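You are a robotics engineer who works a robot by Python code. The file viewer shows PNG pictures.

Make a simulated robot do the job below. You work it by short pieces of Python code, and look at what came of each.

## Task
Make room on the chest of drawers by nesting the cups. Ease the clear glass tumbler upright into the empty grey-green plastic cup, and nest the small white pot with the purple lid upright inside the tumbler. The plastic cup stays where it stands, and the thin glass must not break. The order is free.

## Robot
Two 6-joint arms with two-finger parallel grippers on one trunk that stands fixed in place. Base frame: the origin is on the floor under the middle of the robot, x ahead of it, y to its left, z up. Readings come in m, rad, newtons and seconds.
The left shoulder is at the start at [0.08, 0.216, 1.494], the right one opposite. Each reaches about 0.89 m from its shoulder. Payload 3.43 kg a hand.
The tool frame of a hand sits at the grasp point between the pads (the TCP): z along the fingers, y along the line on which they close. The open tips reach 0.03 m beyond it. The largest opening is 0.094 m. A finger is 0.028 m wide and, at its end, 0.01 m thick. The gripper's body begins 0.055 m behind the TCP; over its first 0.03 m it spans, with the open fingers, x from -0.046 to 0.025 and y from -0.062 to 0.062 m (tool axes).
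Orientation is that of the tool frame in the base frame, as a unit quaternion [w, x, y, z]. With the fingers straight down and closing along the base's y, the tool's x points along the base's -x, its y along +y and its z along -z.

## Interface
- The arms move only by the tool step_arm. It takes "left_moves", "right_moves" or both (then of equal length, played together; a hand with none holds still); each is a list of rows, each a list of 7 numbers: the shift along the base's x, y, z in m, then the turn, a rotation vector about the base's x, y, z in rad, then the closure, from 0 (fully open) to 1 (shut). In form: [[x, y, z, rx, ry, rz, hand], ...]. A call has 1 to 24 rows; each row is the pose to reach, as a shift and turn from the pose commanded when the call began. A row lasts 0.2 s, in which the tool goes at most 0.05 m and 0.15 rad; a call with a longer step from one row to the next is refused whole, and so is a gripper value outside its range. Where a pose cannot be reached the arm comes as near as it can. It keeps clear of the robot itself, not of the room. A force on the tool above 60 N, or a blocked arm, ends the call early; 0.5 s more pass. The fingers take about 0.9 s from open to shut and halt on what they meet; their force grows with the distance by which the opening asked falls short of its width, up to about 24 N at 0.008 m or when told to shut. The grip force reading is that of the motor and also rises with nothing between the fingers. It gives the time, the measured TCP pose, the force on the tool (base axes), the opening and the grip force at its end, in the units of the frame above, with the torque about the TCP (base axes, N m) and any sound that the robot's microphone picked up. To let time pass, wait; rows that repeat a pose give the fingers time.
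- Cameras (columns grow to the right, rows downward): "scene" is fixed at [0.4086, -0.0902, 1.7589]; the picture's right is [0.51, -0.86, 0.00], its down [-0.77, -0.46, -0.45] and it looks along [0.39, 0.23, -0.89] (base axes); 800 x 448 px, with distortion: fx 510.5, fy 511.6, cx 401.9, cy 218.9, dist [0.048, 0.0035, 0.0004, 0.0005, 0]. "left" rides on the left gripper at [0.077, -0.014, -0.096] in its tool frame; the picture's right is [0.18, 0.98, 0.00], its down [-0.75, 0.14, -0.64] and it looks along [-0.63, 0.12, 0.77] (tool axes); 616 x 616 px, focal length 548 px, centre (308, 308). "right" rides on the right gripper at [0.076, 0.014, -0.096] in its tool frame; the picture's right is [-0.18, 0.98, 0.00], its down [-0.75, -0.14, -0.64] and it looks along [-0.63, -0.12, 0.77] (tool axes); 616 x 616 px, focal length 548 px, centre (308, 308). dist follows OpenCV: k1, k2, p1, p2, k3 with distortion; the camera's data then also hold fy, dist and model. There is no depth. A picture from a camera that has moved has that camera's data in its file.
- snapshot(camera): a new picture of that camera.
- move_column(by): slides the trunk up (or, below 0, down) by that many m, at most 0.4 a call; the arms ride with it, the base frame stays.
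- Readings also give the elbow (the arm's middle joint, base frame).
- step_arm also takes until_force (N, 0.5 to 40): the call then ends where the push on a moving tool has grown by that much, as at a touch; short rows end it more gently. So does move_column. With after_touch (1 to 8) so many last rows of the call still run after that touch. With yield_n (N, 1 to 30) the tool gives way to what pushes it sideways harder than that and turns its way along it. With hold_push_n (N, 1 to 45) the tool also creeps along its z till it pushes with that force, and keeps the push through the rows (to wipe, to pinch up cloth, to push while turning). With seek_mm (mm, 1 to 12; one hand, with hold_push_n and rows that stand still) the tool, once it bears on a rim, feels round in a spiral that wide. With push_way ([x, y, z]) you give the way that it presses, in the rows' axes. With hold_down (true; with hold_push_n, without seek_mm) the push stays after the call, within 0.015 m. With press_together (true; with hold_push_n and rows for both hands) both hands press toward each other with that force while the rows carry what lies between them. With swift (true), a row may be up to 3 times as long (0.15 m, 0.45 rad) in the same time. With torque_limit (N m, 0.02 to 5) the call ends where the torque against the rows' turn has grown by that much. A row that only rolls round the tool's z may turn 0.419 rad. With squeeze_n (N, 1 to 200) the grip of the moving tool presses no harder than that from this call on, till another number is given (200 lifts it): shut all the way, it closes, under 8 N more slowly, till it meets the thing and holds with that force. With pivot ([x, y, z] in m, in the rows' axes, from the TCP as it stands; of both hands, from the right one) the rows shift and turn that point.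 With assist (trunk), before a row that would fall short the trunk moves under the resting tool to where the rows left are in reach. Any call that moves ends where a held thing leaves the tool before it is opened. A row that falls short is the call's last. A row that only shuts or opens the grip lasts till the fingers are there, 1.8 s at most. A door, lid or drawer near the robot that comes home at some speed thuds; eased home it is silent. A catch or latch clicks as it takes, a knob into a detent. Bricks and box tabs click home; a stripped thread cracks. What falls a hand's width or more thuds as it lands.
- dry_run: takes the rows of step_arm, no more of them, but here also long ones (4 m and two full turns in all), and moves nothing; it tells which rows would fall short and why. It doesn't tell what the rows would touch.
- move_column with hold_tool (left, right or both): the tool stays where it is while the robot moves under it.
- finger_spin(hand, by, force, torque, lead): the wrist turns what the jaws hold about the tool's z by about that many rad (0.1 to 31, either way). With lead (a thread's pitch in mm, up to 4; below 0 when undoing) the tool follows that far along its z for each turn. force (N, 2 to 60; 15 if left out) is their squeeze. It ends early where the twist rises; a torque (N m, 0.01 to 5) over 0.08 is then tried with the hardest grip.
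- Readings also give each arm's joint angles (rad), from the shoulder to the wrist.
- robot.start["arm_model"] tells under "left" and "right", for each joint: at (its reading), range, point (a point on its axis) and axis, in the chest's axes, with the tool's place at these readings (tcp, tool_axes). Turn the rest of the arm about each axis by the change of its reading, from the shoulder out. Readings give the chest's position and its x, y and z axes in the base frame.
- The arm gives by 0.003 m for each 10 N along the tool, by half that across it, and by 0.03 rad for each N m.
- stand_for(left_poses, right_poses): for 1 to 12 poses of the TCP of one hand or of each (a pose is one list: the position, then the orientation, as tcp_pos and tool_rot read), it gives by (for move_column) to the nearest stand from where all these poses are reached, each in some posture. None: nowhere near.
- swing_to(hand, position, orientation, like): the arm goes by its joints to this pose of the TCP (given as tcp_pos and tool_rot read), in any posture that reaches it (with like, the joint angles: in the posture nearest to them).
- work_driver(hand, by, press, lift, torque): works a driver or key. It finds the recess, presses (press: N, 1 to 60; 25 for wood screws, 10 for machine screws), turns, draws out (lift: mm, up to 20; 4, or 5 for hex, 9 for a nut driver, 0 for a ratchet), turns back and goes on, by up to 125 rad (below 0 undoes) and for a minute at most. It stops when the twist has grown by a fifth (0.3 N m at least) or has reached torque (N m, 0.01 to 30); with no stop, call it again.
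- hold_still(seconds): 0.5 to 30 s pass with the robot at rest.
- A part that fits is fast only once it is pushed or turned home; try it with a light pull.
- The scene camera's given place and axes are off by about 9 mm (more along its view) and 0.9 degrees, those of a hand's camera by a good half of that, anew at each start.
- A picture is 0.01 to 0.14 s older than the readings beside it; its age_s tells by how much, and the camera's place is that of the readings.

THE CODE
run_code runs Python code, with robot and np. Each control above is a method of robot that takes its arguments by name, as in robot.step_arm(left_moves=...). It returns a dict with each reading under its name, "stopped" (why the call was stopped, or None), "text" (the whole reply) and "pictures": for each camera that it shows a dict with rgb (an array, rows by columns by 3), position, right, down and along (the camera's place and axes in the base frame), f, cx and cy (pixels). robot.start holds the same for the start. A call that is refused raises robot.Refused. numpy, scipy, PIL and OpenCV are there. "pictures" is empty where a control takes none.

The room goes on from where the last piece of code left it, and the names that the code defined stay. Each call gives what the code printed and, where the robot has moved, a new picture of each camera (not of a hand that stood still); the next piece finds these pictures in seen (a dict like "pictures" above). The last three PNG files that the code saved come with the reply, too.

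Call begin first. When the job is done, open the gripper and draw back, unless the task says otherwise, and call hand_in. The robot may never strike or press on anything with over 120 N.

Request:
begin()

```text
The code runs in /workdir/runs/start0.
time_s: 0.0
left_tcp_pos: [0.6839, 0.2155, 1.1701]
left_tool_rot: [0.0, -0.001, 1.0, 0.0]
left_contact_force: [-0.5, -0.3, -0.3]
left_torque: [0.0, 0.02, 0.01]
left_grip_width: 0.0941
left_grip_force: 0.0
left_joint angles: [0.0, 0.848, 0.0, 1.136, 0.0, -1.984, 0.002]
left_elbow: [0.377, 0.2185, 1.2811]
right_tcp_pos: [0.6821, -0.2166, 1.1617]
right_tool_rot: [0.0, -0.001, 1.0, -0.001]
right_contact_force: [0.7, 0.1, 0.4]
right_torque: [-0.01, 0.01, -0.04]
right_grip_width: 0.094
right_grip_force: 0.1
right_joint angles: [0.0, 0.841, 0.0, 1.124, 0.0, -1.965, 0.0]
right_elbow: [0.3754, -0.2144, 1.2808]
trunk travel left (down, up): [-0.825, 0.015]
chest position: [0.0011, 0.0013, 1.4933]
chest axes: [[1.0, 0.0, -0.0003], [0.0, 1.0, 0.0], [0.0003, 0.0, 1.0]]
at 0 s; pictures: scene, right, left
```

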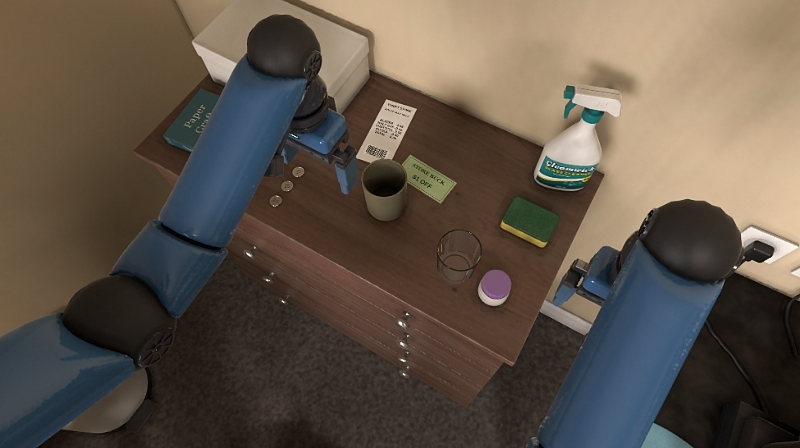

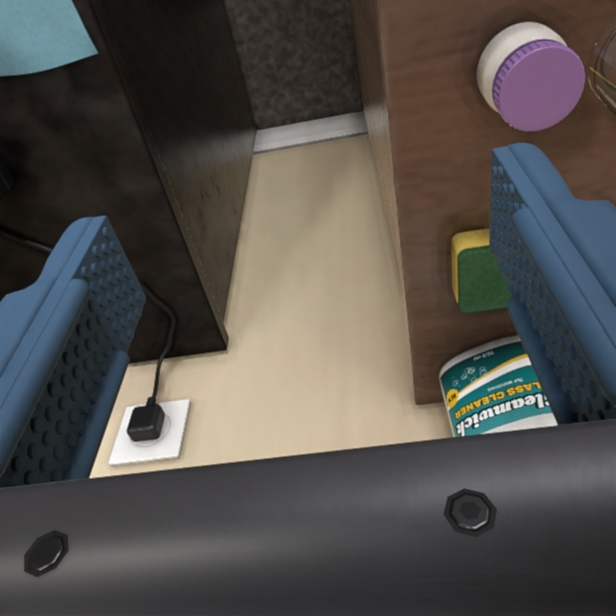

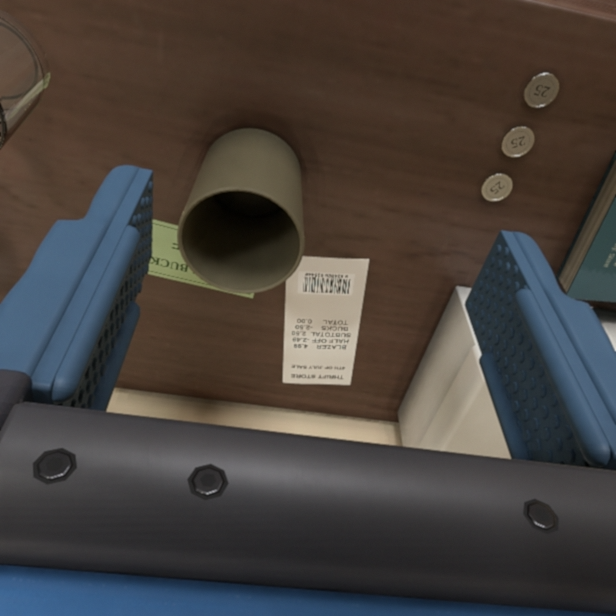

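```python
import numpy as np, cv2
from PIL import Image
s=robot.start
print(s.keys())
for k,p in s['pictures'].items():
    print(k,{a:(b if a!='rgb' else b.shape) for a,b in p.items()})
print(s['arm_model'])
im=s['pictures']['scene']['rgb']
Image.fromarray(im[130:330,330:570]).resize((1200,1000),Image.BICUBIC).save('a.png')
```

```text
dict_keys(['stopped', 'text', 'time_s', 'left_tcp_pos', 'left_tool_rot', 'left_contact_force', 'left_torque', 'left_grip_width', 'left_grip_force', 'left_joint angles', 'left_elbow', 'right_tcp_pos', 'right_tool_rot', 'right_contact_force', 'right_torque', 'right_grip_width', 'right_grip_force', 'right_joint angles', 'right_elbow', 'trunk travel left (down, up)', 'chest position', 'chest axes', 'pictures', 'arm_model'])
scene {'position': array([ 0.4086, -0.0902,  1.7589]), 'right': array([ 0.5147, -0.8573,  0.    ]), 'down': array([-0.7659, -0.4598, -0.4493]), 'along': array([ 0.3852,  0.2313, -0.8934]), 'f': 510.5, 'cx': 401.9, 'cy': 218.9, 'fy': 511.6, 'dist': array([0.048 , 0.0035, 0.0004, 0.0005, 0.    ]), 'model': 'radial', 'age_s': 0.038, 'rgb': (448, 800, 3)}
right {'position': array([ 0.6062, -0.2019,  1.2584]), 'right': array([ 1.854e-01,  9.827e-01, -1.000e-04]), 'down': array([ 0.7534, -0.1421,  0.6419]), 'along': array([ 0.6308, -0.119 , -0.7668]), 'f': 547.7, 'cx': 308.0, 'cy': 308.0, 'age_s': 0.035, 'rgb': (616, 616, 3)}
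left {'position': array([0.6066, 0.2012, 1.2679]), 'right': array([-1.846e-01,  9.829e-01, -4.000e-04]), 'down': array([0.7538, 0.1418, 0.6417]), 'along': array([ 0.6306,  0.1182, -0.767 ]), 'f': 547.7, 'cx': 308.0, 'cy': 308.0, 'age_s': 0.035, 'rgb': (616, 616, 3)}
{'left': {'at': [0.0, 0.84858, 0.0, 1.13621, 0.00052, -1.98461, 0.00157], 'range': [[-1.8675, 1.8675], [-1.15192, 2.16421], [0.0, 0.0], [0.03491, 2.56563], [-2.86234, 2.86234], [-2.00713, 2.00713], [-3.00197, 3.00197]], 'point': [[0.0794, 0.2156, 0.1021], [0.0795, 0.2156, 0.0002], [0.1611, 0.2156, -0.0716], [0.376, 0.2156, -0.2115], [0.4839, 0.2156, -0.2045], [0.6816, 0.2156, -0.1176], [0.6816, 0.2156, -0.1876]], 'axis': [[-0.0003, 0.0, 1.0], [0.0, -1.0, 0.0], [0.0, 0.0, 0.0], [0.0, -1.0, 0.0], [-0.9154, 0.0, -0.4025], [-0.0002, -1.0, 0.0005], [-0.0004, 0.0005, 1.0]], 'slides': [False, False, False, False, False, False, False], 'tcp': [0.6816, 0.2155, -0.3226], 'tool_axes': [[-1.0, -0.0013, -0.0004], [-0.0013, 1.0, -0.0005], [0.0004, -0.0005, -1.0]]}, 'right': {'at': [0.0, 0.84142, 0.0, 1.12312, 0.0, -1.96454, 0.00017], 'range': [[-1.8675, 1.8675], [-1.15192, 2.16421], [0.0, 0.0], [0.03491, 2.56563], [-2.86234, 2.86234], [-2.00713, 2.00713], [-3.00197, 3.00197]], 'point': [[0.0794, -0.2156, 0.1021], [0.0795, -0.2156, 0.0002], [0.1606, -0.2156, -0.0722], [0.3745, -0.2156, -0.2136], [0.4825, -0.2157, -0.2087], [0.6819, -0.2157, -0.1258], [0.6819, -0.2157, -0.1958]], 'axis': [[0.0003, 0.0, -1.0], [0.0, -1.0, 0.0], [0.0, 0.0, 0.0], [0.0, -1.0, 0.0], [0.9233, 0.0, 0.3841], [-0.0001, -1.0, 0.0], [0.0005, 0.0, -1.0]], 'slides': [False, False, False, False, False, False, False], 'tcp': [0.682, -0.2157, -0.3308], 'tool_axes': [[-1.0, 0.0002, -0.0005], [0.0002, 1.0, 0.0], [0.0005, 0.0, -1.0]]}}
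at 0 s; pictures: a.png
```

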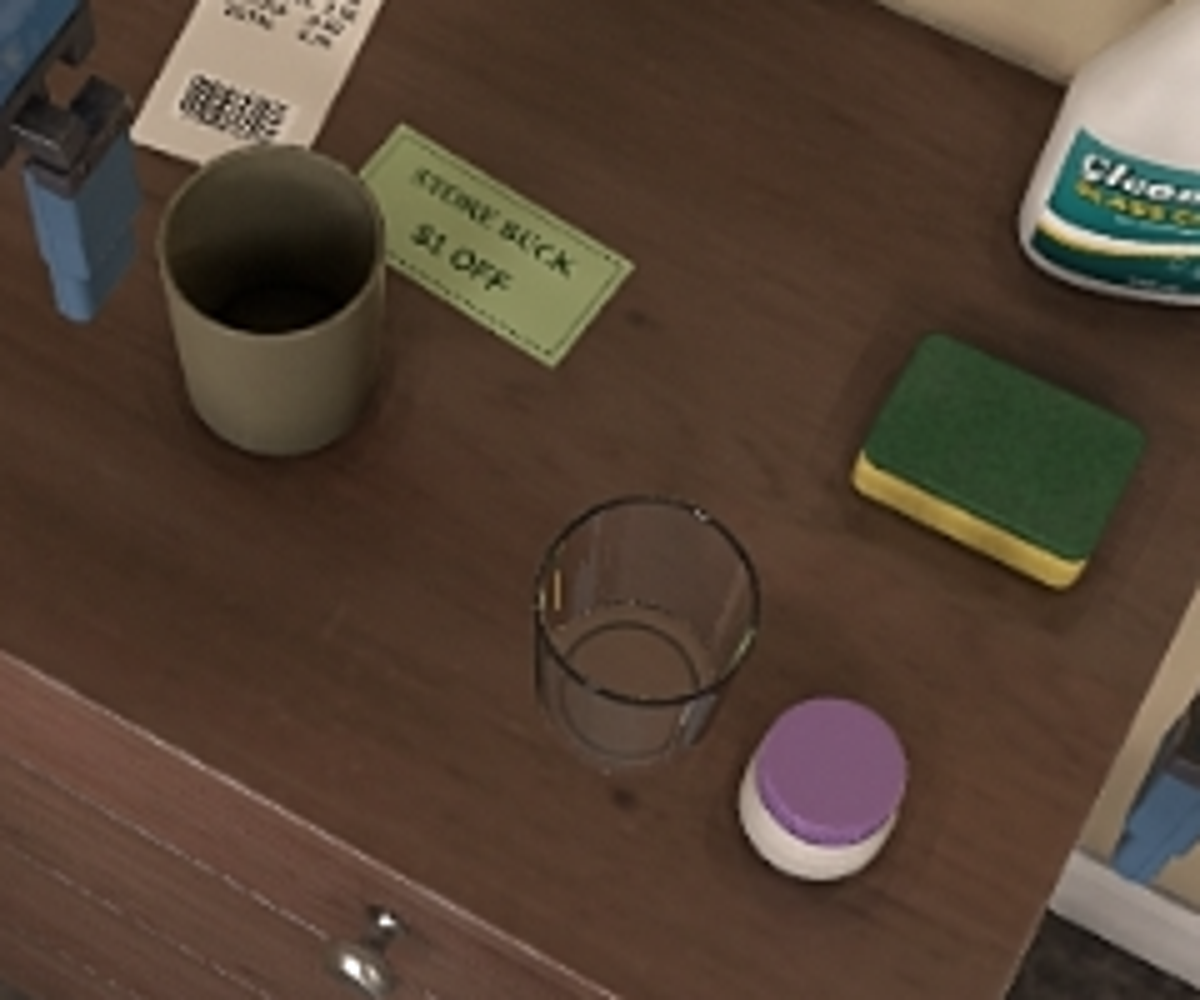

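```python
def ray(p,u,v):
    if 'dist' in p:
        K=np.array([[p['f'],0,p['cx']],[0,p['fy'],p['cy']],[0,0,1]])
        x,y=cv2.undistortPoints(np.array([[[u,v]]],float),K,np.array(p['dist'],float))[0,0]
    else:
        x=(u-p['cx'])/p['f'];y=(v-p['cy'])/p['f']
    d=x*np.array(p['right'])+y*np.array(p['down'])+np.array(p['along'])
    return np.array(p['position']),d/np.linalg.norm(d)
def proj(p,X):
    X=np.atleast_2d(X)-np.array(p['position'])
    z=X@p['along'];x=X@p['right']/z;y=X@p['down']/z
    if 'dist' in p:
        k1,k2,p1,p2,k3=p['dist'];r2=x*x+y*y
        f=1+k1*r2+k2*r2*r2+k3*r2**3
        x,y=x*f+2*p1*x*y+p2*(r2+2*x*x),y*f+p1*(r2+2*y*y)+2*p2*x*y
        return np.c_[p['cx']+p['f']*x,p['cy']+p['fy']*y]
    return np.c_[p['cx']+p['f']*x,p['cy']+p['f']*y]
def tri(obs):
    A=np.zeros((3,3));b=np.zeros(3);R=[]
    for p,u,v in obs:
        o,d=ray(p,u,v);M=np.eye(3)-np.outer(d,d);A+=M;b+=M@o;R.append((o,M))
    X=np.linalg.solve(A,b)
    return X.round(4),[round(float(np.linalg.norm(M@(X-o))),4) for o,M in R]
def onz(p,u,v,z):
    o,d=ray(p,u,v);return o+d*(z-o[2])/d[2]
P0=s['pictures'];S=P0['scene'];L=P0['left'];R=P0['right']
print('coin',tri([(S,276,201),(L,541,90)]))
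print('coin',tri([(S,287,186),(L,518,141)]))
print('coin',tri([(S,298,172),(L,497,187)]))
print('rec',tri([(S,387,98.5),(L,351,385)]))
print('rec',tri([(S,417,109),(L,283,383)]))
print('cuprim',tri([(S,384.3,178),(L,242,241)]))
print('pot lid',tri([(S,496.5,283.5),(R,541,88)]))
print('corner',tri([(S,604,173),(R,416,404)]))
```

```text
coin (array([0.7397, 0.4479, 0.735 ]), [0.0037, 0.0037])
coin (array([0.8194, 0.4933, 0.6458]), [0.0004, 0.0004])
coin (array([0.8133, 0.4233, 0.7873]), [0.005, 0.005])
rec (array([1.0365, 0.3273, 0.8624]), [0.003, 0.003])
rec (array([1.0445, 0.2541, 0.8645]), [0.0028, 0.0028])
cuprim (array([0.8182, 0.1937, 0.9447]), [0.0024, 0.0024])
pot lid (array([ 0.7523, -0.0767,  0.8997]), [0.0033, 0.0033])
corner (array([ 1.1227, -0.1648,  0.8328]), [0.0052, 0.0052])
at 0 s; pictures: none, as the robot has not moved
```

```python
from scipy.spatial.transform import Rotation as Rot
import pickle
def q2R(q): return Rot.from_quat([q[1],q[2],q[3],q[0]])
def R2q(r):
    x,y,z,w=r.as_quat(); return [w,x,y,z]
DOWN=q2R([0,0,1,0])
state={'last':s}
grip={'left':0.0,'right':0.0}
def upd(r):
    state['last']=r; return r
def pose(h):
    r=state['last']; return np.array(r[h+'_tcp_pos']),q2R(r[h+'_tool_rot'])
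def rows_to(h,p,rot=None,g=None,step=0.03,rstep=0.1,hold=0):
    p0,r0=pose(h)
    dp=np.array(p)-p0
    rv=np.zeros(3) if rot is None else (rot*r0.inv()).as_rotvec()
    n=max(1,int(np.ceil(max(np.linalg.norm(dp)/step,np.linalg.norm(rv)/rstep))))
    g=grip[h] if g is None else g
    rows=[[*map(float,dp*i/n),*map(float,rv*i/n),g] for i in range(1,n+1)]
    return rows+[rows[-1]]*hold
def show(h,r=None):
    r=r or state['last']
    print(h,'t',r['time_s'],'pos',r[h+'_tcp_pos'],'rot',r[h+'_tool_rot'],'F',r[h+'_contact_force'],'T',r[h+'_torque'],'w',r[h+'_grip_width'],'gf',r[h+'_grip_force'],'stop',r['stopped'])
def goto(h,p,rot=None,step=0.03,rstep=0.1,quiet=False,**kw):
    rows=rows_to(h,p,rot,step=step,rstep=rstep)
    if len(rows)>24: raise Exception('too long %d'%len(rows))
    r=upd(robot.step_arm(**{h+'_moves':rows},**kw))
    if not quiet: show(h,r)
    return r
def dry(h,p,rot=None):
    r=robot.dry_run(**{h+'_moves':rows_to(h,p,rot,step=0.05,rstep=0.15)})
    print(r['text'])
def ori(tilt,az=0,roll=0):
    # tilt: deg of fingers from straight down toward azimuth az ; roll about tool z
    return Rot.from_euler('z',az,degrees=True)*Rot.from_euler('y',-tilt,degrees=True)*DOWN*Rot.from_euler('z',roll,degrees=True)
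views=[]
def snap(h,name=None):
    r=robot.snapshot(camera=h); p=dict(r['pictures'][h])
    l=r if (h+'_tcp_pos') in r else state['last']
    if h!='scene':
        p['tcp']=np.array(l[h+'_tcp_pos']);p['q']=np.array(l[h+'_tool_rot'])
    p['cam']=h;views.append(p)
    if name: Image.fromarray(p['rgb']).save(name)
    return p
for h in ('scene','left','right'):
    p=dict(P0[h]);p['cam']=h
    if h!='scene': p['tcp']=np.array(s[h+'_tcp_pos']);p['q']=np.array(s[h+'_tool_rot'])
    views.append(p)
for nm,(u,v) in dict(cupbase=(386,206),tumbase=(456,267),potbase=(493,292)).items(): print(nm,onz(S,u,v,0.85))
dry('left',[0.66,0.07,1.12],ori(0,-10))
dry('right',[0.66,-0.07,1.12],ori(0,10))
print(robot.snapshot(camera='left').keys())
```

```text
cupbase [0.80889742 0.18759529 0.85      ]
tumbase [0.76586557 0.0044054  0.85      ]
potbase [ 0.75763654 -0.0776162   0.85      ]
every row is in reach
every row is in reach
dict_keys(['stopped', 'text', 'taken', 'pictures'])
at 0 s; pictures: scene
```

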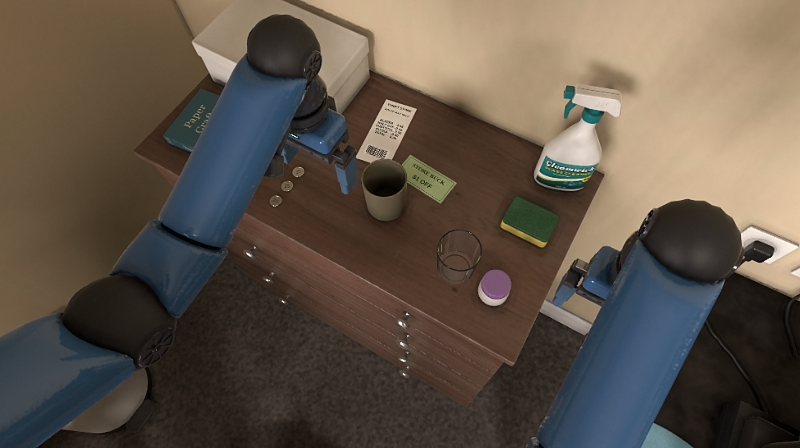

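```python
goto('right',[0.66,-0.07,1.10],ori(0,10))
p=snap('right')
goto('left',[0.68,0.25,1.08],ori(0,-15))
p=snap('left')
```

```text
right t 1.9 pos [0.6601, -0.069, 1.1001] rot [0.0, -0.086, 0.996, 0.001] F [0.8, -0.5, 0.9] T [0.01, -0.01, -0.03] w 0.094 gf 0.0 stop None
left t 3.7 pos [0.6784, 0.2493, 1.081] rot [0.0, 0.129, 0.992, 0.001] F [-0.5, -0.4, -0.1] T [-0.04, 0.03, 0.0] w 0.0941 gf 0.1 stop None
at 4 s; pictures: scene, right, left
```

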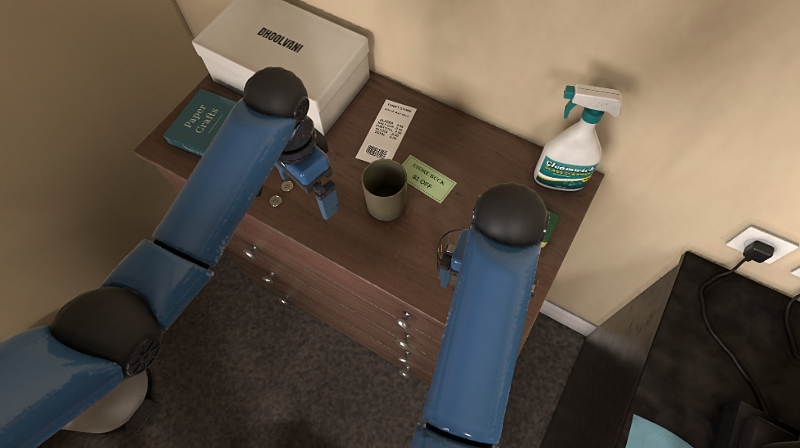

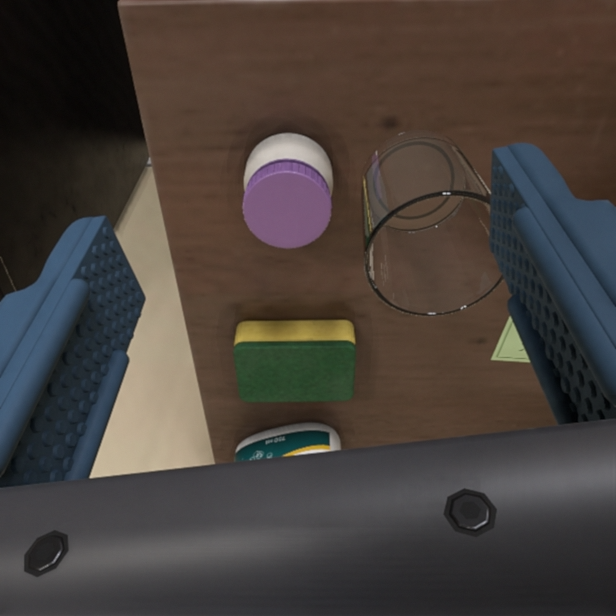

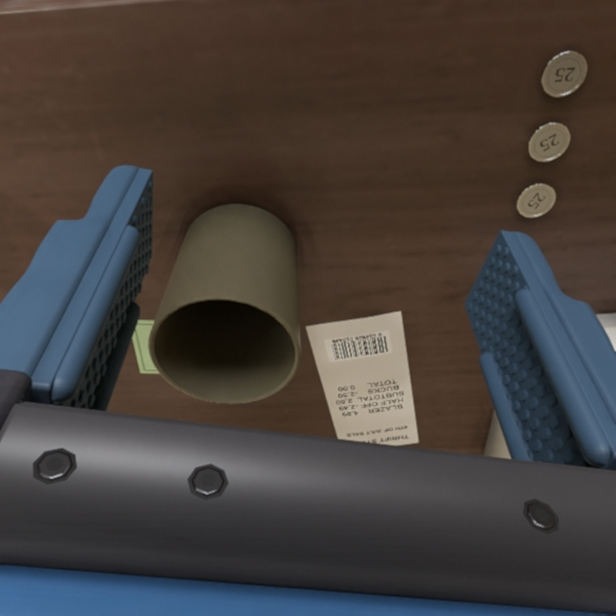

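```python
goto('left',[0.64,0.33,1.10],ori(0,-30))
p=snap('left','l2.png')
goto('right',[0.72,0.0,1.06],ori(0,20))
p=snap('right','r2.png')
goto('right',[0.66,-0.03,0.99],ori(10,10))
p=snap('right','r3.png')
```

```text
left t 4.8 pos [0.641, 0.3312, 1.0992] rot [-0.001, 0.261, 0.965, -0.003] F [0.3, 0.7, -0.5] T [-0.05, 0.0, -0.04] w 0.0941 gf 0.0 stop None
right t 5.9 pos [0.7, -0.0235, 1.0732] rot [-0.002, -0.142, 0.99, 0.001] F [0.2, 0.0, 0.3] T [0.01, -0.02, 0.02] w 0.094 gf 0.0 stop None
right t 7.3 pos [0.6596, -0.0298, 0.9902] rot [0.09, -0.093, 0.992, 0.007] F [0.4, -0.2, 0.1] T [0.0, 0.03, 0.02] w 0.094 gf 0.1 stop None
at 7 s; pictures: scene, right, left, l2.png, r2.png, r3.png
```

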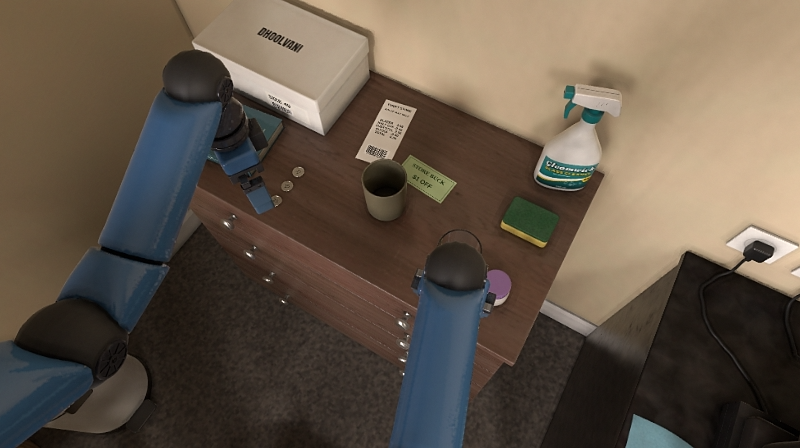

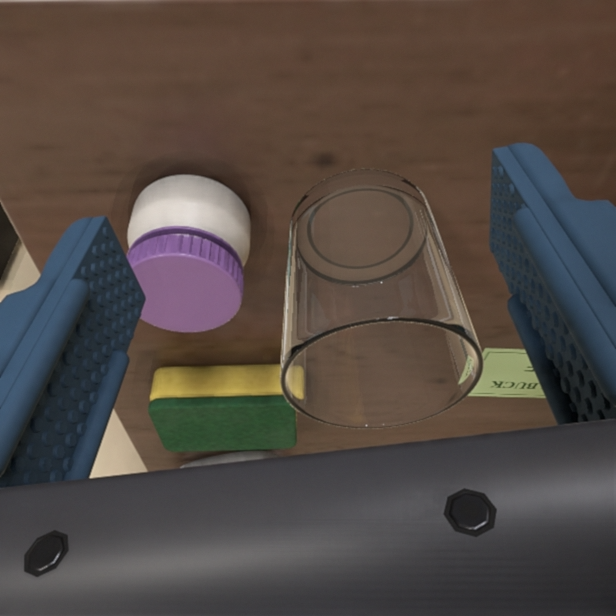

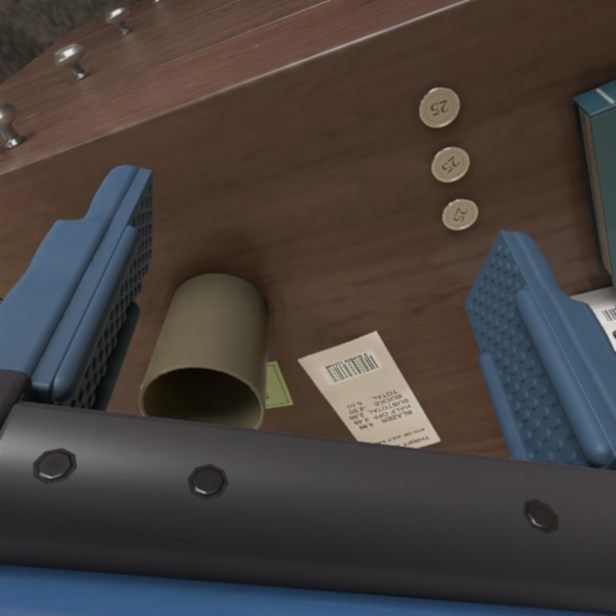

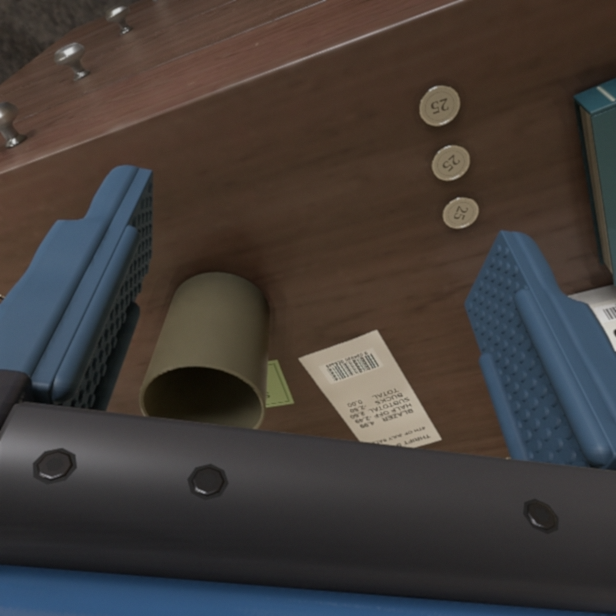

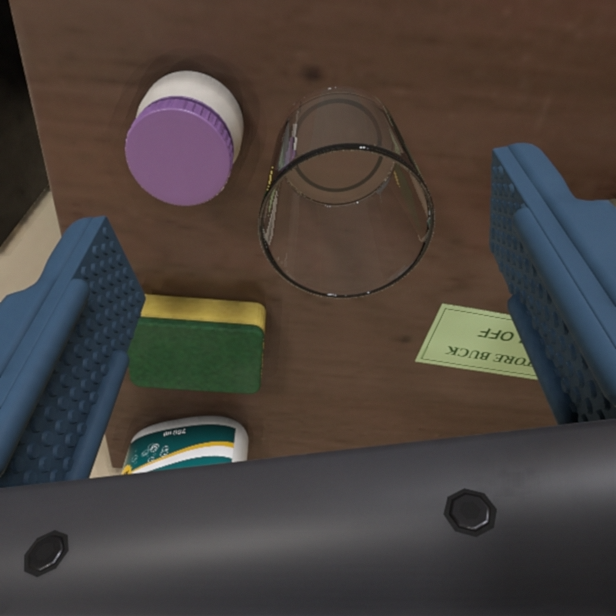

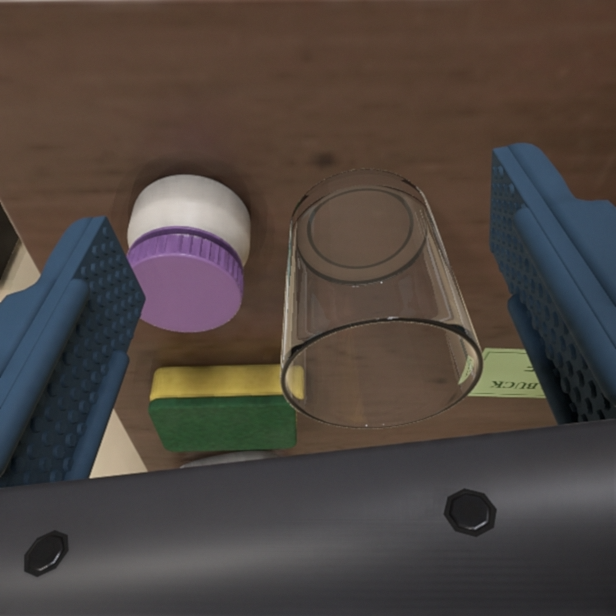

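```python
print(state['last']['text'])
def still(t=0.5):
    return upd(robot.hold_still(seconds=t))
def snap(h,name=None):
    l=still()
    r=robot.snapshot(camera=h); p=dict(r['pictures'][h])
    if h!='scene':
        p['tcp']=np.array(l[h+'_tcp_pos']);p['q']=np.array(l[h+'_tool_rot'])
    p['cam']=h;views.append(p)
    if name: Image.fromarray(p['rgb']).save(name)
    print('view',len(views)-1,h,p['position'])
    return p
snap('left')
goto('right',[0.66,-0.0,1.08],ori(10,20))
goto('right',[0.70,0.08,1.08],ori(15,35))
p=snap('right','r4.png')
goto('right',[0.66,0.10,1.03],ori(15,20))
p=snap('right','r5.png')
```

```text
time_s: 7.3
left_tcp_pos: [0.6398, 0.3308, 1.0997]
left_tool_rot: [0.0, 0.26, 0.966, -0.003]
left_contact_force: [-0.3, -0.8, -1.0]
left_torque: [0.0, 0.01, 0.03]
left_grip_width: 0.0941
left_grip_force: 0.1
left_joint angles: [0.202, 0.689, 0.0, 1.201, 0.003, -1.895, -0.728]
left_elbow: [0.3321, 0.2673, 1.2408]
right_tcp_pos: [0.6596, -0.0298, 0.9902]
right_tool_rot: [0.09, -0.093, 0.992, 0.007]
right_contact_force: [0.4, -0.2, 0.1]
right_torque: [0.0, 0.03, 0.02]
right_grip_width: 0.094
right_grip_force: 0.1
right_joint angles: [-0.319, 0.675, 0.0, 0.873, -0.028, -1.368, 0.138]
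right_elbow: [0.3231, -0.1342, 1.2359]
right joints allow a turn about the tool's z of: [2.793, -3.142]
trunk travel left (down, up): [-0.825, 0.015]
chest position: [-0.0007, 0.0006, 1.4971]
chest axes: [[1.0, 0.0, 0.0], [0.0, 1.0, 0.0001], [0.0, -0.0001, 1.0]]
view 8 left [0.5664 0.357  1.1954]
right t 9.0 pos [0.6613, -0.0001, 1.0803] rot [0.089, -0.169, 0.982, 0.012] F [0.3, -0.1, 0.1] T [-0.01, 0.02, 0.02] w 0.094 gf 0.0 stop None
right t 10.1 pos [0.6988, 0.0798, 1.08] rot [0.12, -0.297, 0.947, 0.04] F [0.8, -0.5, 0.7] T [0.03, 0.03, 0.0] w 0.094 gf 0.2 stop None
view 9 right [0.6105 0.0347 1.1544]
right t 11.7 pos [0.6608, 0.1, 1.0308] rot [0.133, -0.172, 0.976, 0.022] F [-0.9, -0.3, 0.6] T [-0.02, -0.02, 0.03] w 0.094 gf 0.0 stop None
view 10 right [0.5624 0.0792 1.1043]
at 12 s; pictures: scene, right, r4.png, r5.png
```

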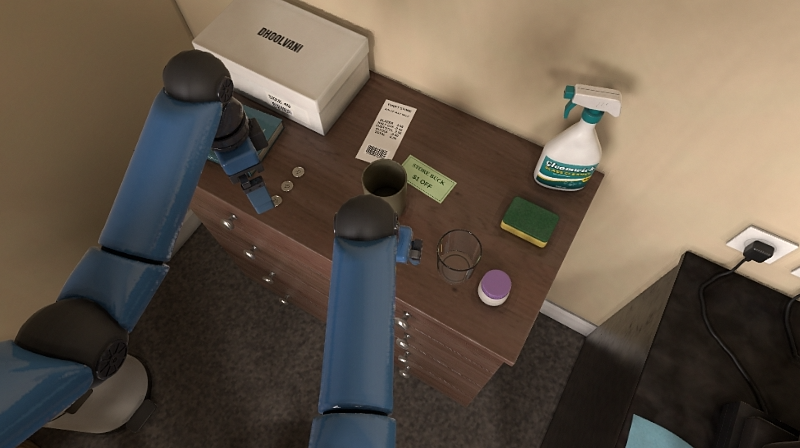

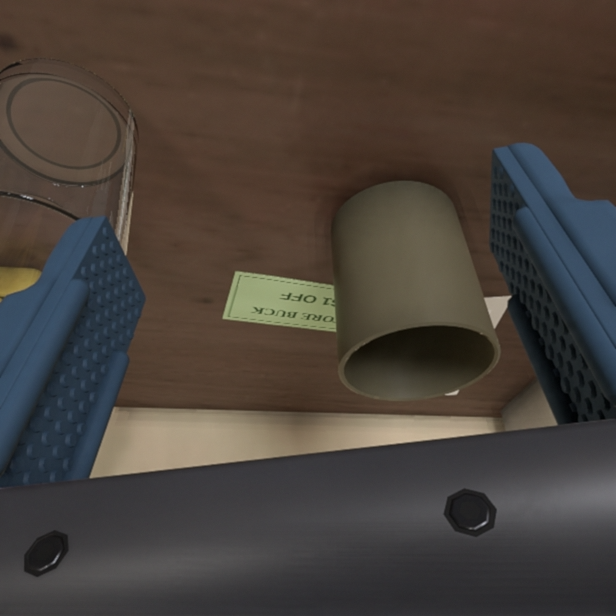

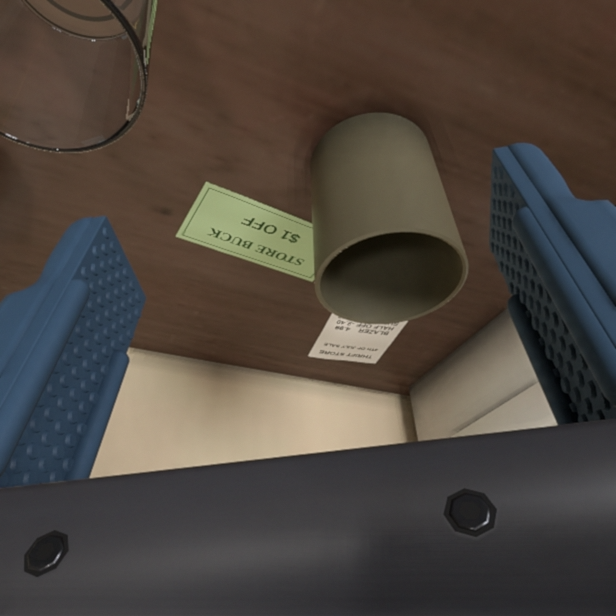

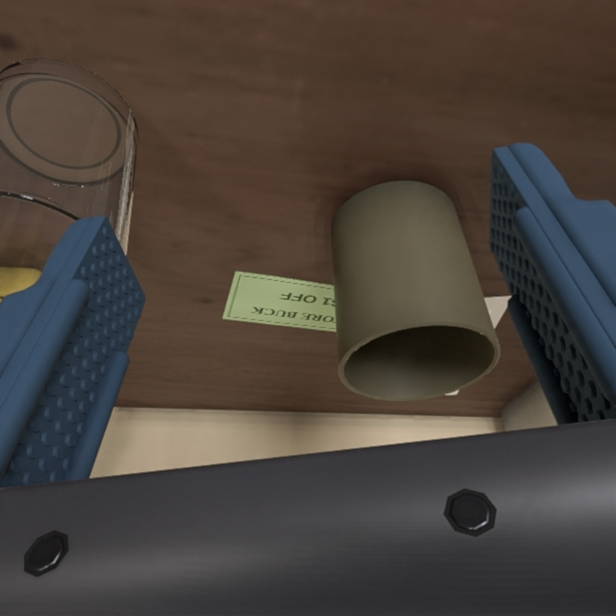

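```python
goto('right',[0.70,0.05,1.10],ori(15,20))
goto('right',[0.76,0.0,1.10],ori(25,15,-50))
p=snap('right','r4.png')
goto('right',[0.74,0.05,1.10],ori(25,15,0))
goto('right',[0.74,0.07,1.10],ori(25,15,50))
p=snap('right','r5.png')
```

```text
right t 13.5 pos [0.7, 0.0516, 1.0992] rot [0.126, -0.173, 0.976, 0.025] F [0.0, 0.1, 0.4] T [-0.01, -0.01, -0.04] w 0.094 gf 0.1 stop None
right t 15.9 pos [0.7588, -0.0011, 1.0995] rot [0.207, -0.525, 0.823, -0.068] F [-0.2, -1.1, -0.3] T [-0.01, -0.01, -0.02] w 0.094 gf 0.1 stop None
view 11 right [ 0.6796 -0.074   1.1623]
right t 18.6 pos [0.741, 0.0503, 1.101] rot [0.218, -0.127, 0.967, 0.027] F [-0.2, 0.2, 0.8] T [-0.05, 0.01, 0.01] w 0.094 gf 0.0 stop None
right t 20.8 pos [0.7389, 0.0693, 1.0992] rot [0.182, 0.295, 0.931, 0.118] F [-0.4, 0.5, 0.1] T [0.01, 0.01, 0.0] w 0.094 gf 0.1 stop None
view 12 right [0.6482 0.1142 1.1714]
at 21 s; pictures: scene, right, r4.png, r5.png
```

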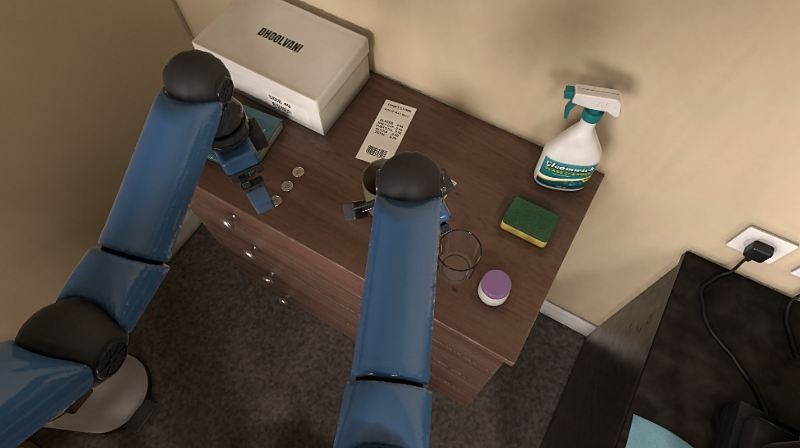

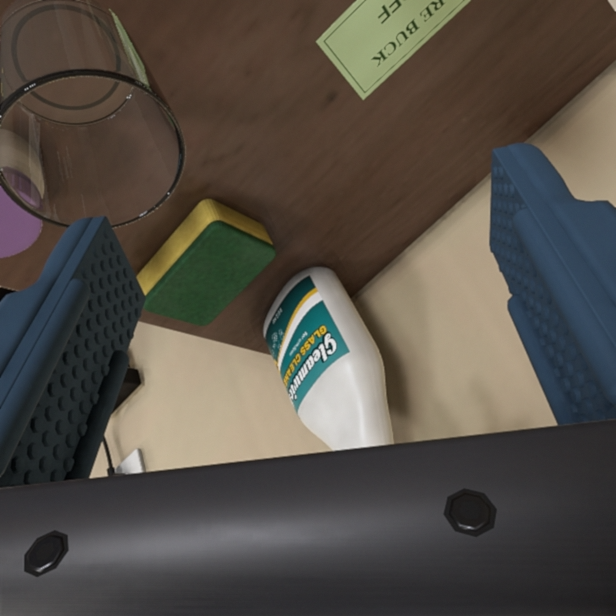

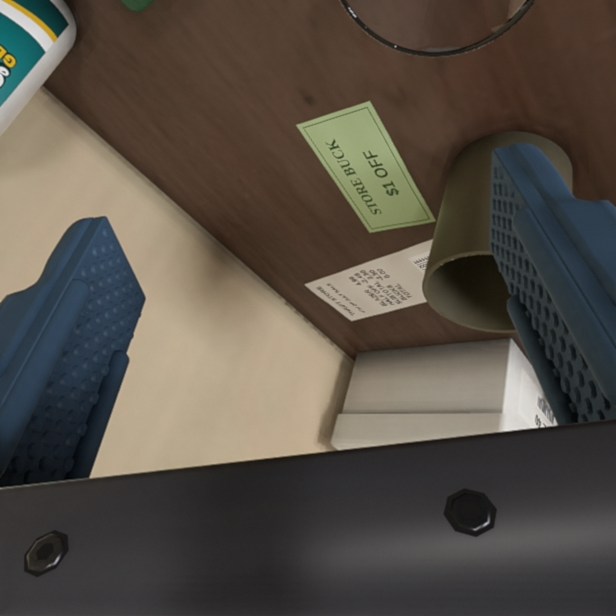

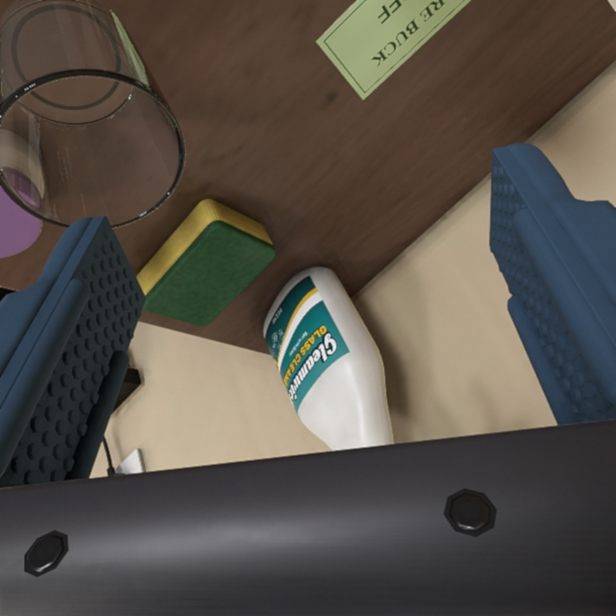

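```python
goto('right',[0.66,-0.08,1.10],ori(10,10,0))
goto('right',[0.64,-0.20,1.08],ori(10,5,-50))
p=snap('right','r6.png')
goto('right',[0.60,-0.28,1.12],ori(10,0,0))
goto('left',[0.70,0.10,1.10],ori(10,-12,0))
p=snap('left','l4.png')
goto('left',[0.72,0.06,1.10],ori(15,-15,-50))
p=snap('left','l5.png')
goto('left',[0.72,0.12,1.10],ori(15,-10,0))
goto('left',[0.74,0.17,1.10],ori(15,-5,55))
p=snap('left')
```

```text
right t 23.6 pos [0.6603, -0.0791, 1.1011] rot [0.082, -0.089, 0.993, 0.011] F [-0.5, -0.6, 0.2] T [-0.02, 0.0, 0.01] w 0.094 gf 0.1 stop None
right t 25.7 pos [0.6396, -0.2014, 1.0793] rot [0.084, -0.461, 0.883, -0.035] F [0.8, 0.7, -0.2] T [-0.06, 0.03, -0.04] w 0.094 gf 0.1 stop None
view 13 right [ 0.5687 -0.2568  1.1645]
right t 28.6 pos [0.5994, -0.2798, 1.1203] rot [0.087, 0.003, 0.996, 0.003] F [0.8, -0.7, 0.1] T [-0.01, 0.0, 0.0] w 0.094 gf 0.1 stop None
left t 30.7 pos [0.7002, 0.1007, 1.1026] rot [0.087, 0.104, 0.991, -0.009] F [0.0, 0.1, -0.6] T [0.0, -0.01, 0.01] w 0.0941 gf 0.2 stop None
view 14 left [0.6087 0.106  1.1817]
left t 34.0 pos [0.7193, 0.0611, 1.0991] rot [0.11, -0.3, 0.945, -0.068] F [0.4, -0.1, 0.8] T [-0.01, -0.03, -0.01] w 0.0941 gf 0.0 stop None
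view 15 left [0.6425 0.0114 1.1804]
left t 36.5 pos [0.7203, 0.1216, 1.0993] rot [0.126, 0.09, 0.988, -0.011] F [-0.5, 0.4, 0.5] T [0.01, 0.0, 0.0] w 0.0941 gf 0.1 stop None
left t 38.7 pos [0.7407, 0.1698, 1.1004] rot [0.121, 0.496, 0.858, 0.052] F [0.6, 0.5, 0.0] T [0.0, 0.03, -0.02] w 0.0941 gf 0.1 stop None
view 16 left [0.6672 0.2302 1.1776]
at 39 s; pictures: scene, right, left, r6.png, l4.png, l5.png
```

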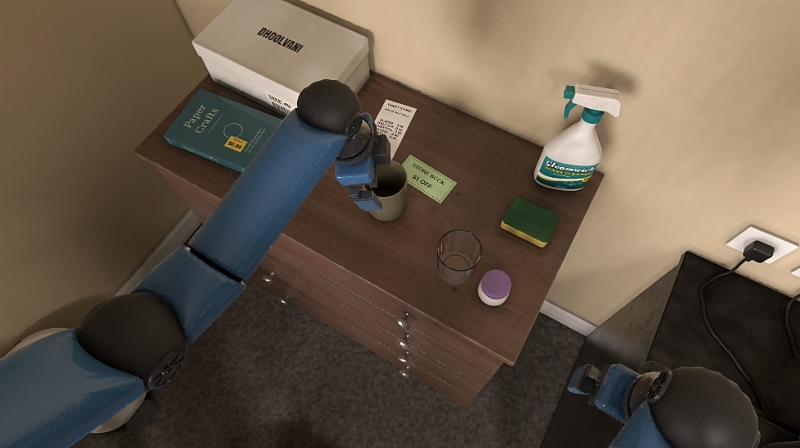

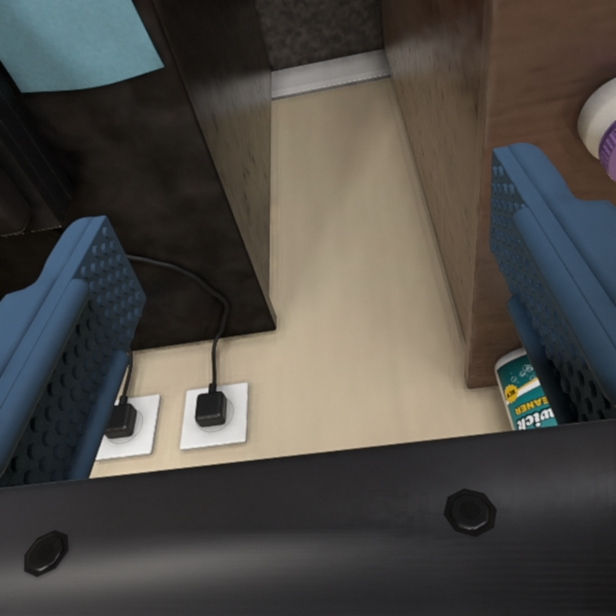

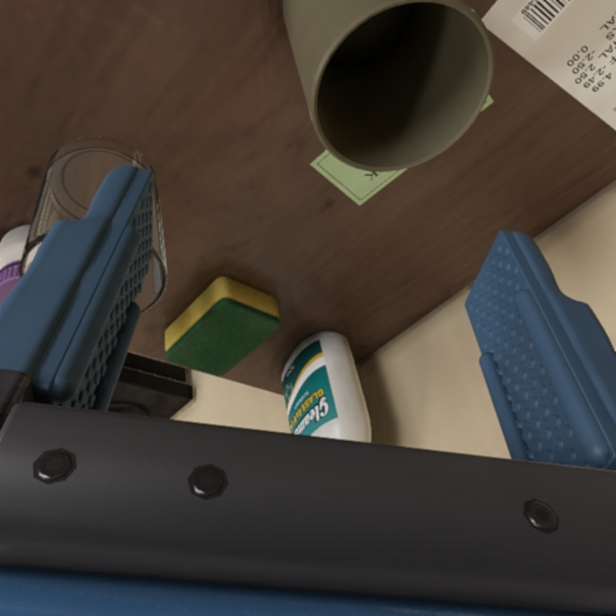

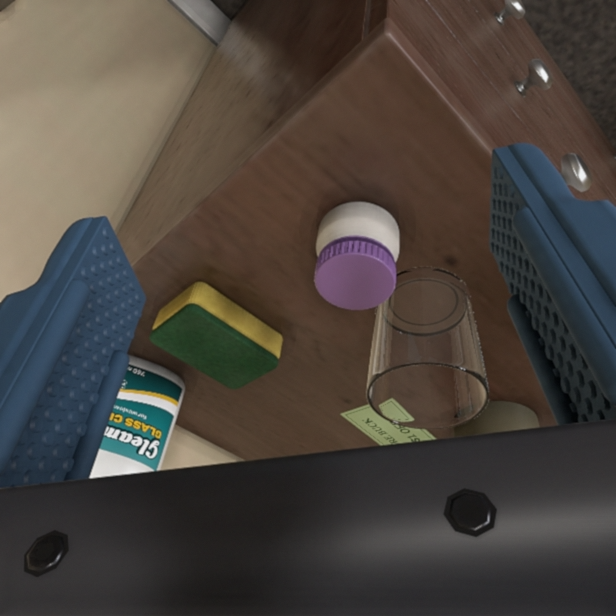

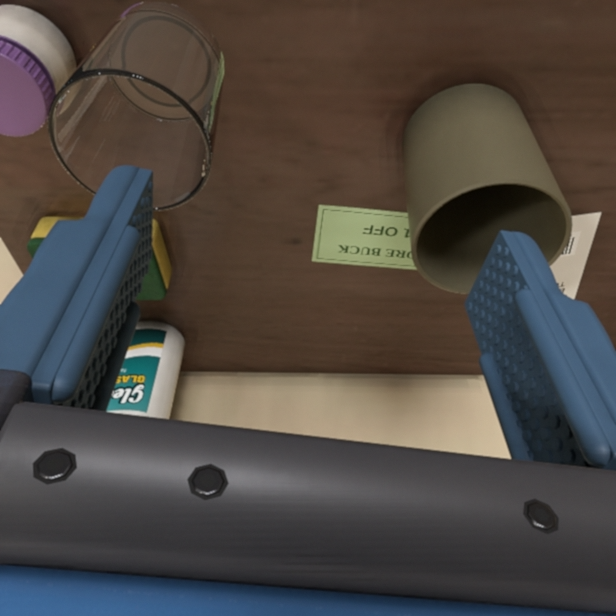

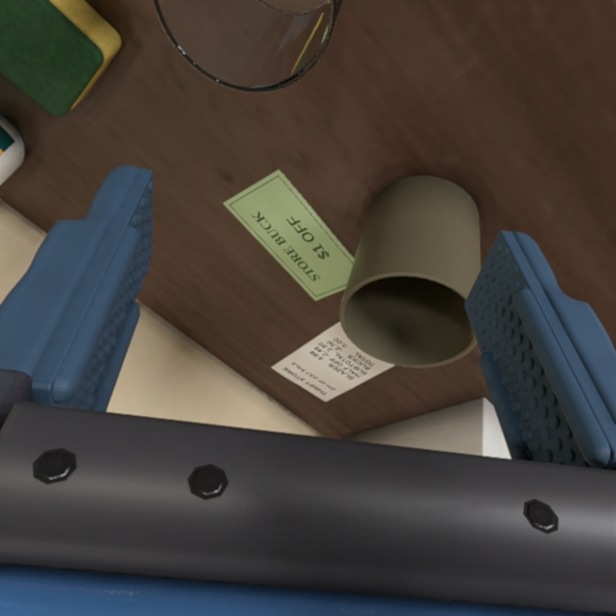

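```python
from scipy.optimize import least_squares
obs={
'A':{0:(440.6,203.4),6:(441,304),9:(206,182),10:(235,271),11:(369,101),12:(316,41),14:(319,205),15:(279,169),16:(310,164)},
'B':{0:(457,183.4),3:(492,360),6:(416,361),9:(176,236),10:(222,319),11:(297,125),12:(363,99),13:(340,414),14:(311,261),15:(223,203),16:(359,205)},
'C':{0:(410.6,154.8),1:(253,297),11:(370,232),15:(316,300),16:(493,102),8:(293,405)},
'D':{11:(435,221),8:(277,361)},
'r1':{0:(387,98.5),1:(351,385),4:(418,443),8:(441,441),9:(377,363),11:(353,320),15:(326,401)},
'r2':{0:(417,109),1:(283,383),9:(307,356),11:(305,285),15:(272,367)},
'r3':{0:(356,157.5),1:(369,259),4:(401,311),8:(376,331),14:(601,212)},
'r4':{4:(306,326),8:(298,359),16:(482,19)},
'c1':{0:(276,201),1:(541,90),4:(564,73),8:(439,107)},
'c2':{0:(287,186),1:(518,141),4:(549,142),8:(450,164)},
'c3':{0:(298,172),1:(497,187),4:(536,200),8:(460,214)},
'k1':{0:(454.6,289.4),3:(389,122),6:(312,73),7:(324,159),10:(5,42),13:(450,260),16:(33,172)},
'k2':{0:(457.5,193.5),3:(479,341),6:(404,338),9:(162,211),10:(206,300),11:(309,99),14:(294,241),16:(328,204)},
}
def gray(i): return cv2.cvtColor(views[i]['rgb'],cv2.COLOR_RGB2GRAY).astype(np.float32)
obs2={}
for k,d in obs.items():
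    obs2[k]={}
    for i,uv in d.items():
        uv=np.array(uv,float)
        if k[0] in 'ABCDr':
            c=cv2.cornerSubPix(gray(i),(uv-0.5).astype(np.float32).reshape(1,1,2),(4,4),(-1,-1),(3,50,0.01))[0,0]+0.5
            if np.linalg.norm(c-uv)<2: uv=c
        obs2[k][i]=uv
def corr(p,par):
    # par: dict cam -> 6 vec (rot in cam axes, shift in cam axes)
    v=par[p['cam']]
    M=np.c_[p['right'],p['down'],p['along']]
    U,_,Vt=np.linalg.svd(M);M=U@Vt
    q=dict(p);q['position']=np.array(p['position'])+M@v[3:6]
    M2=M@Rot.from_rotvec(v[:3]).as_matrix()
    q['right'],q['down'],q['along']=M2.T
    return q
names=list(obs2)
def unpack(x):
    par={'scene':x[0:6],'left':x[6:12],'right':x[12:18]}
    zt=x[18];pts={k:np.r_[x[19+2*j:21+2*j],zt+(0.0018 if k[0]=='c' else 0)] for j,k in enumerate(names)}
    return par,zt,pts
def res(x,detail=False):
    par,zt,pts=unpack(x);out=[]
    cv={}
    for k in names:
        for i,uv in obs2[k].items():
            if i not in cv: cv[i]=corr(views[i],par)
            e=proj(cv[i],pts[k])[0]-uv
            if detail: print(k,i,e.round(1),end=' | ')
            out+=list(e/(1.0 if k[0]!='k' else 1.5))
    for c,sg in (('scene',1),('left',0.6),('right',0.6)):
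        out+=list(par[c][:3]/(0.012*sg))+list(par[c][3:]/(0.007*sg))
    return np.array(out)
x0=np.zeros(19+2*len(names));x0[18]=0.85
for j,k in enumerate(names):
    i,uv=list(obs2[k].items())[-1];x0[19+2*j:21+2*j]=onz(views[i],*uv,0.85)[:2]
sol=least_squares(res,x0,loss='soft_l1',x_scale=0.01)
par,zt,pts=unpack(sol.x)
res(sol.x,True)
print();print(par,zt,pts)
print(np.sqrt(np.diag(np.linalg.inv(sol.jac.T@sol.jac)))[:21].round(4))
```

```text
A 0 [ 0.7 -0.1] | A 6 [ 0.6 -1.6] | A 9 [-1.4  1.7] | A 10 [-1.1 -1.4] | A 11 [0.3 0.6] | A 12 [ 0.3 -0.2] | A 14 [-0.8  0.2] | A 15 [-0.1 -0.1] | A 16 [ 0.5 -1. ] | B 0 [ 0.1 -0.2] | B 3 [-1.4 -0. ] | B 6 [ 1.1 -1.5] | B 9 [-0.4  1.1] | B 10 [-0.6 -1.1] | B 11 [0.6 0.9] | B 12 [ 0.2 -0.4] | B 13 [-0.4 -1.2] | B 14 [-0.5  0.5] | B 15 [-0.5  0.1] | B 16 [ 0.3 -0.6] | C 0 [0.1 0.2] | C 1 [ 0.2 -0.5] | C 11 [0.3 0.1] | C 15 [-0.7 -0.2] | C 16 [-0.1 -0.3] | C 8 [0.3 1. ] | D 11 [ 0.3 -0.2] | D 8 [0.1 0.6] | r1 0 [-0.3 -0.1] | r1 1 [ 0.3 -0.7] | r1 4 [-0.5  0.1] | r1 8 [-0.  1.] | r1 9 [-0.3  0.3] | r1 11 [1.1 0.4] | r1 15 [-0.3  0.2] | r2 0 [0.2 0.1] | r2 1 [-0.  -0.5] | r2 9 [-0.6  0.6] | r2 11 [1.  0.4] | r2 15 [-0.3  0.2] | r3 0 [-0.3  0.5] | r3 1 [ 0.2 -0.4] | r3 4 [-0.2 -0.2] | r3 8 [0.6 1.2] | r3 14 [-0.3 -0.1] | r4 4 [ 0.7 -0.6] | r4 8 [1.1 0.4] | r4 16 [-0.8  0.5] | c1 0 [-0.7 -0.4] | c1 1 [ 0.8 -0.9] | c1 4 [-0.6  0.1] | c1 8 [0.2 0.8] | c2 0 [-0.1 -0.1] | c2 1 [ 0.3 -0.3] | c2 4 [-0.5 -0.5] | c2 8 [0.5 1.1] | c3 0 [ 0.1 -0.3] | c3 1 [ 0.5 -0.6] | c3 4 [-0.3 -0.2] | c3 8 [0.2 1. ] | k1 0 [-0.   0.4] | k1 3 [-1.1  1.7] | k1 6 [ 1.6 -0.6] | k1 7 [-0.6  1.4] | k1 10 [-0.  -0.6] | k1 13 [ 0.2 -1. ] | k1 16 [ 0.3 -2.2] | k2 0 [0.5 0.6] | k2 3 [-0.7 -0.1] | k2 6 [ 1.  -0.3] | k2 9 [1.3 1.2] | k2 10 [-1.7 -0.4] | k2 11 [-0.   0.4]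 | k2 14 [-0.3  0.4] | k2 16 [-0.2 -0. ] | 
{'scene': array([-0.00104911, -0.00290882,  0.0112545 ,  0.00039486,  0.00047189,
       -0.02310621]), 'left': array([ 0.00095213,  0.00768266, -0.00562391, -0.0057868 , -0.00337448,
       -0.00767833]), 'right': array([ 0.00216184,  0.00118716,  0.00162662,  0.00184958, -0.00217747,
        0.00661657])} 0.8565894519298133 {'A': array([0.86539923, 0.09349723, 0.85658945]), 'B': array([0.92557446, 0.08738472, 0.85658945]), 'C': array([0.93773112, 0.20699628, 0.85658945]), 'D': array([0.87685462, 0.2131039 , 0.85658945]), 'r1': array([1.03995709, 0.33012151, 0.85658945]), 'r2': array([1.0508514 , 0.25515509, 0.85658945]), 'r3': array([0.8709627 , 0.30613003, 0.85658945]), 'r4': array([0.88138833, 0.23204293, 0.85658945]), 'c1': array([0.69912968, 0.39021102, 0.85838945]), 'c2': array([0.73939395, 0.39042067, 0.85838945]), 'c3': array([0.77943029, 0.39056941, 0.85838945]), 'k1': array([ 0.71632331, -0.01677884,  0.85658945]), 'k2': array([0.90274669, 0.07354856, 0.85658945])}
[0.0054 0.0055 0.0044 0.006  0.0057 0.0052 0.0029 0.0036 0.0025 0.0017
 0.0017 0.0011 0.003  0.0035 0.0025 0.0016 0.0015 0.0011 0.0015 0.0006
 0.0004]
at 39 s; pictures: none, as the robot has not moved
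```

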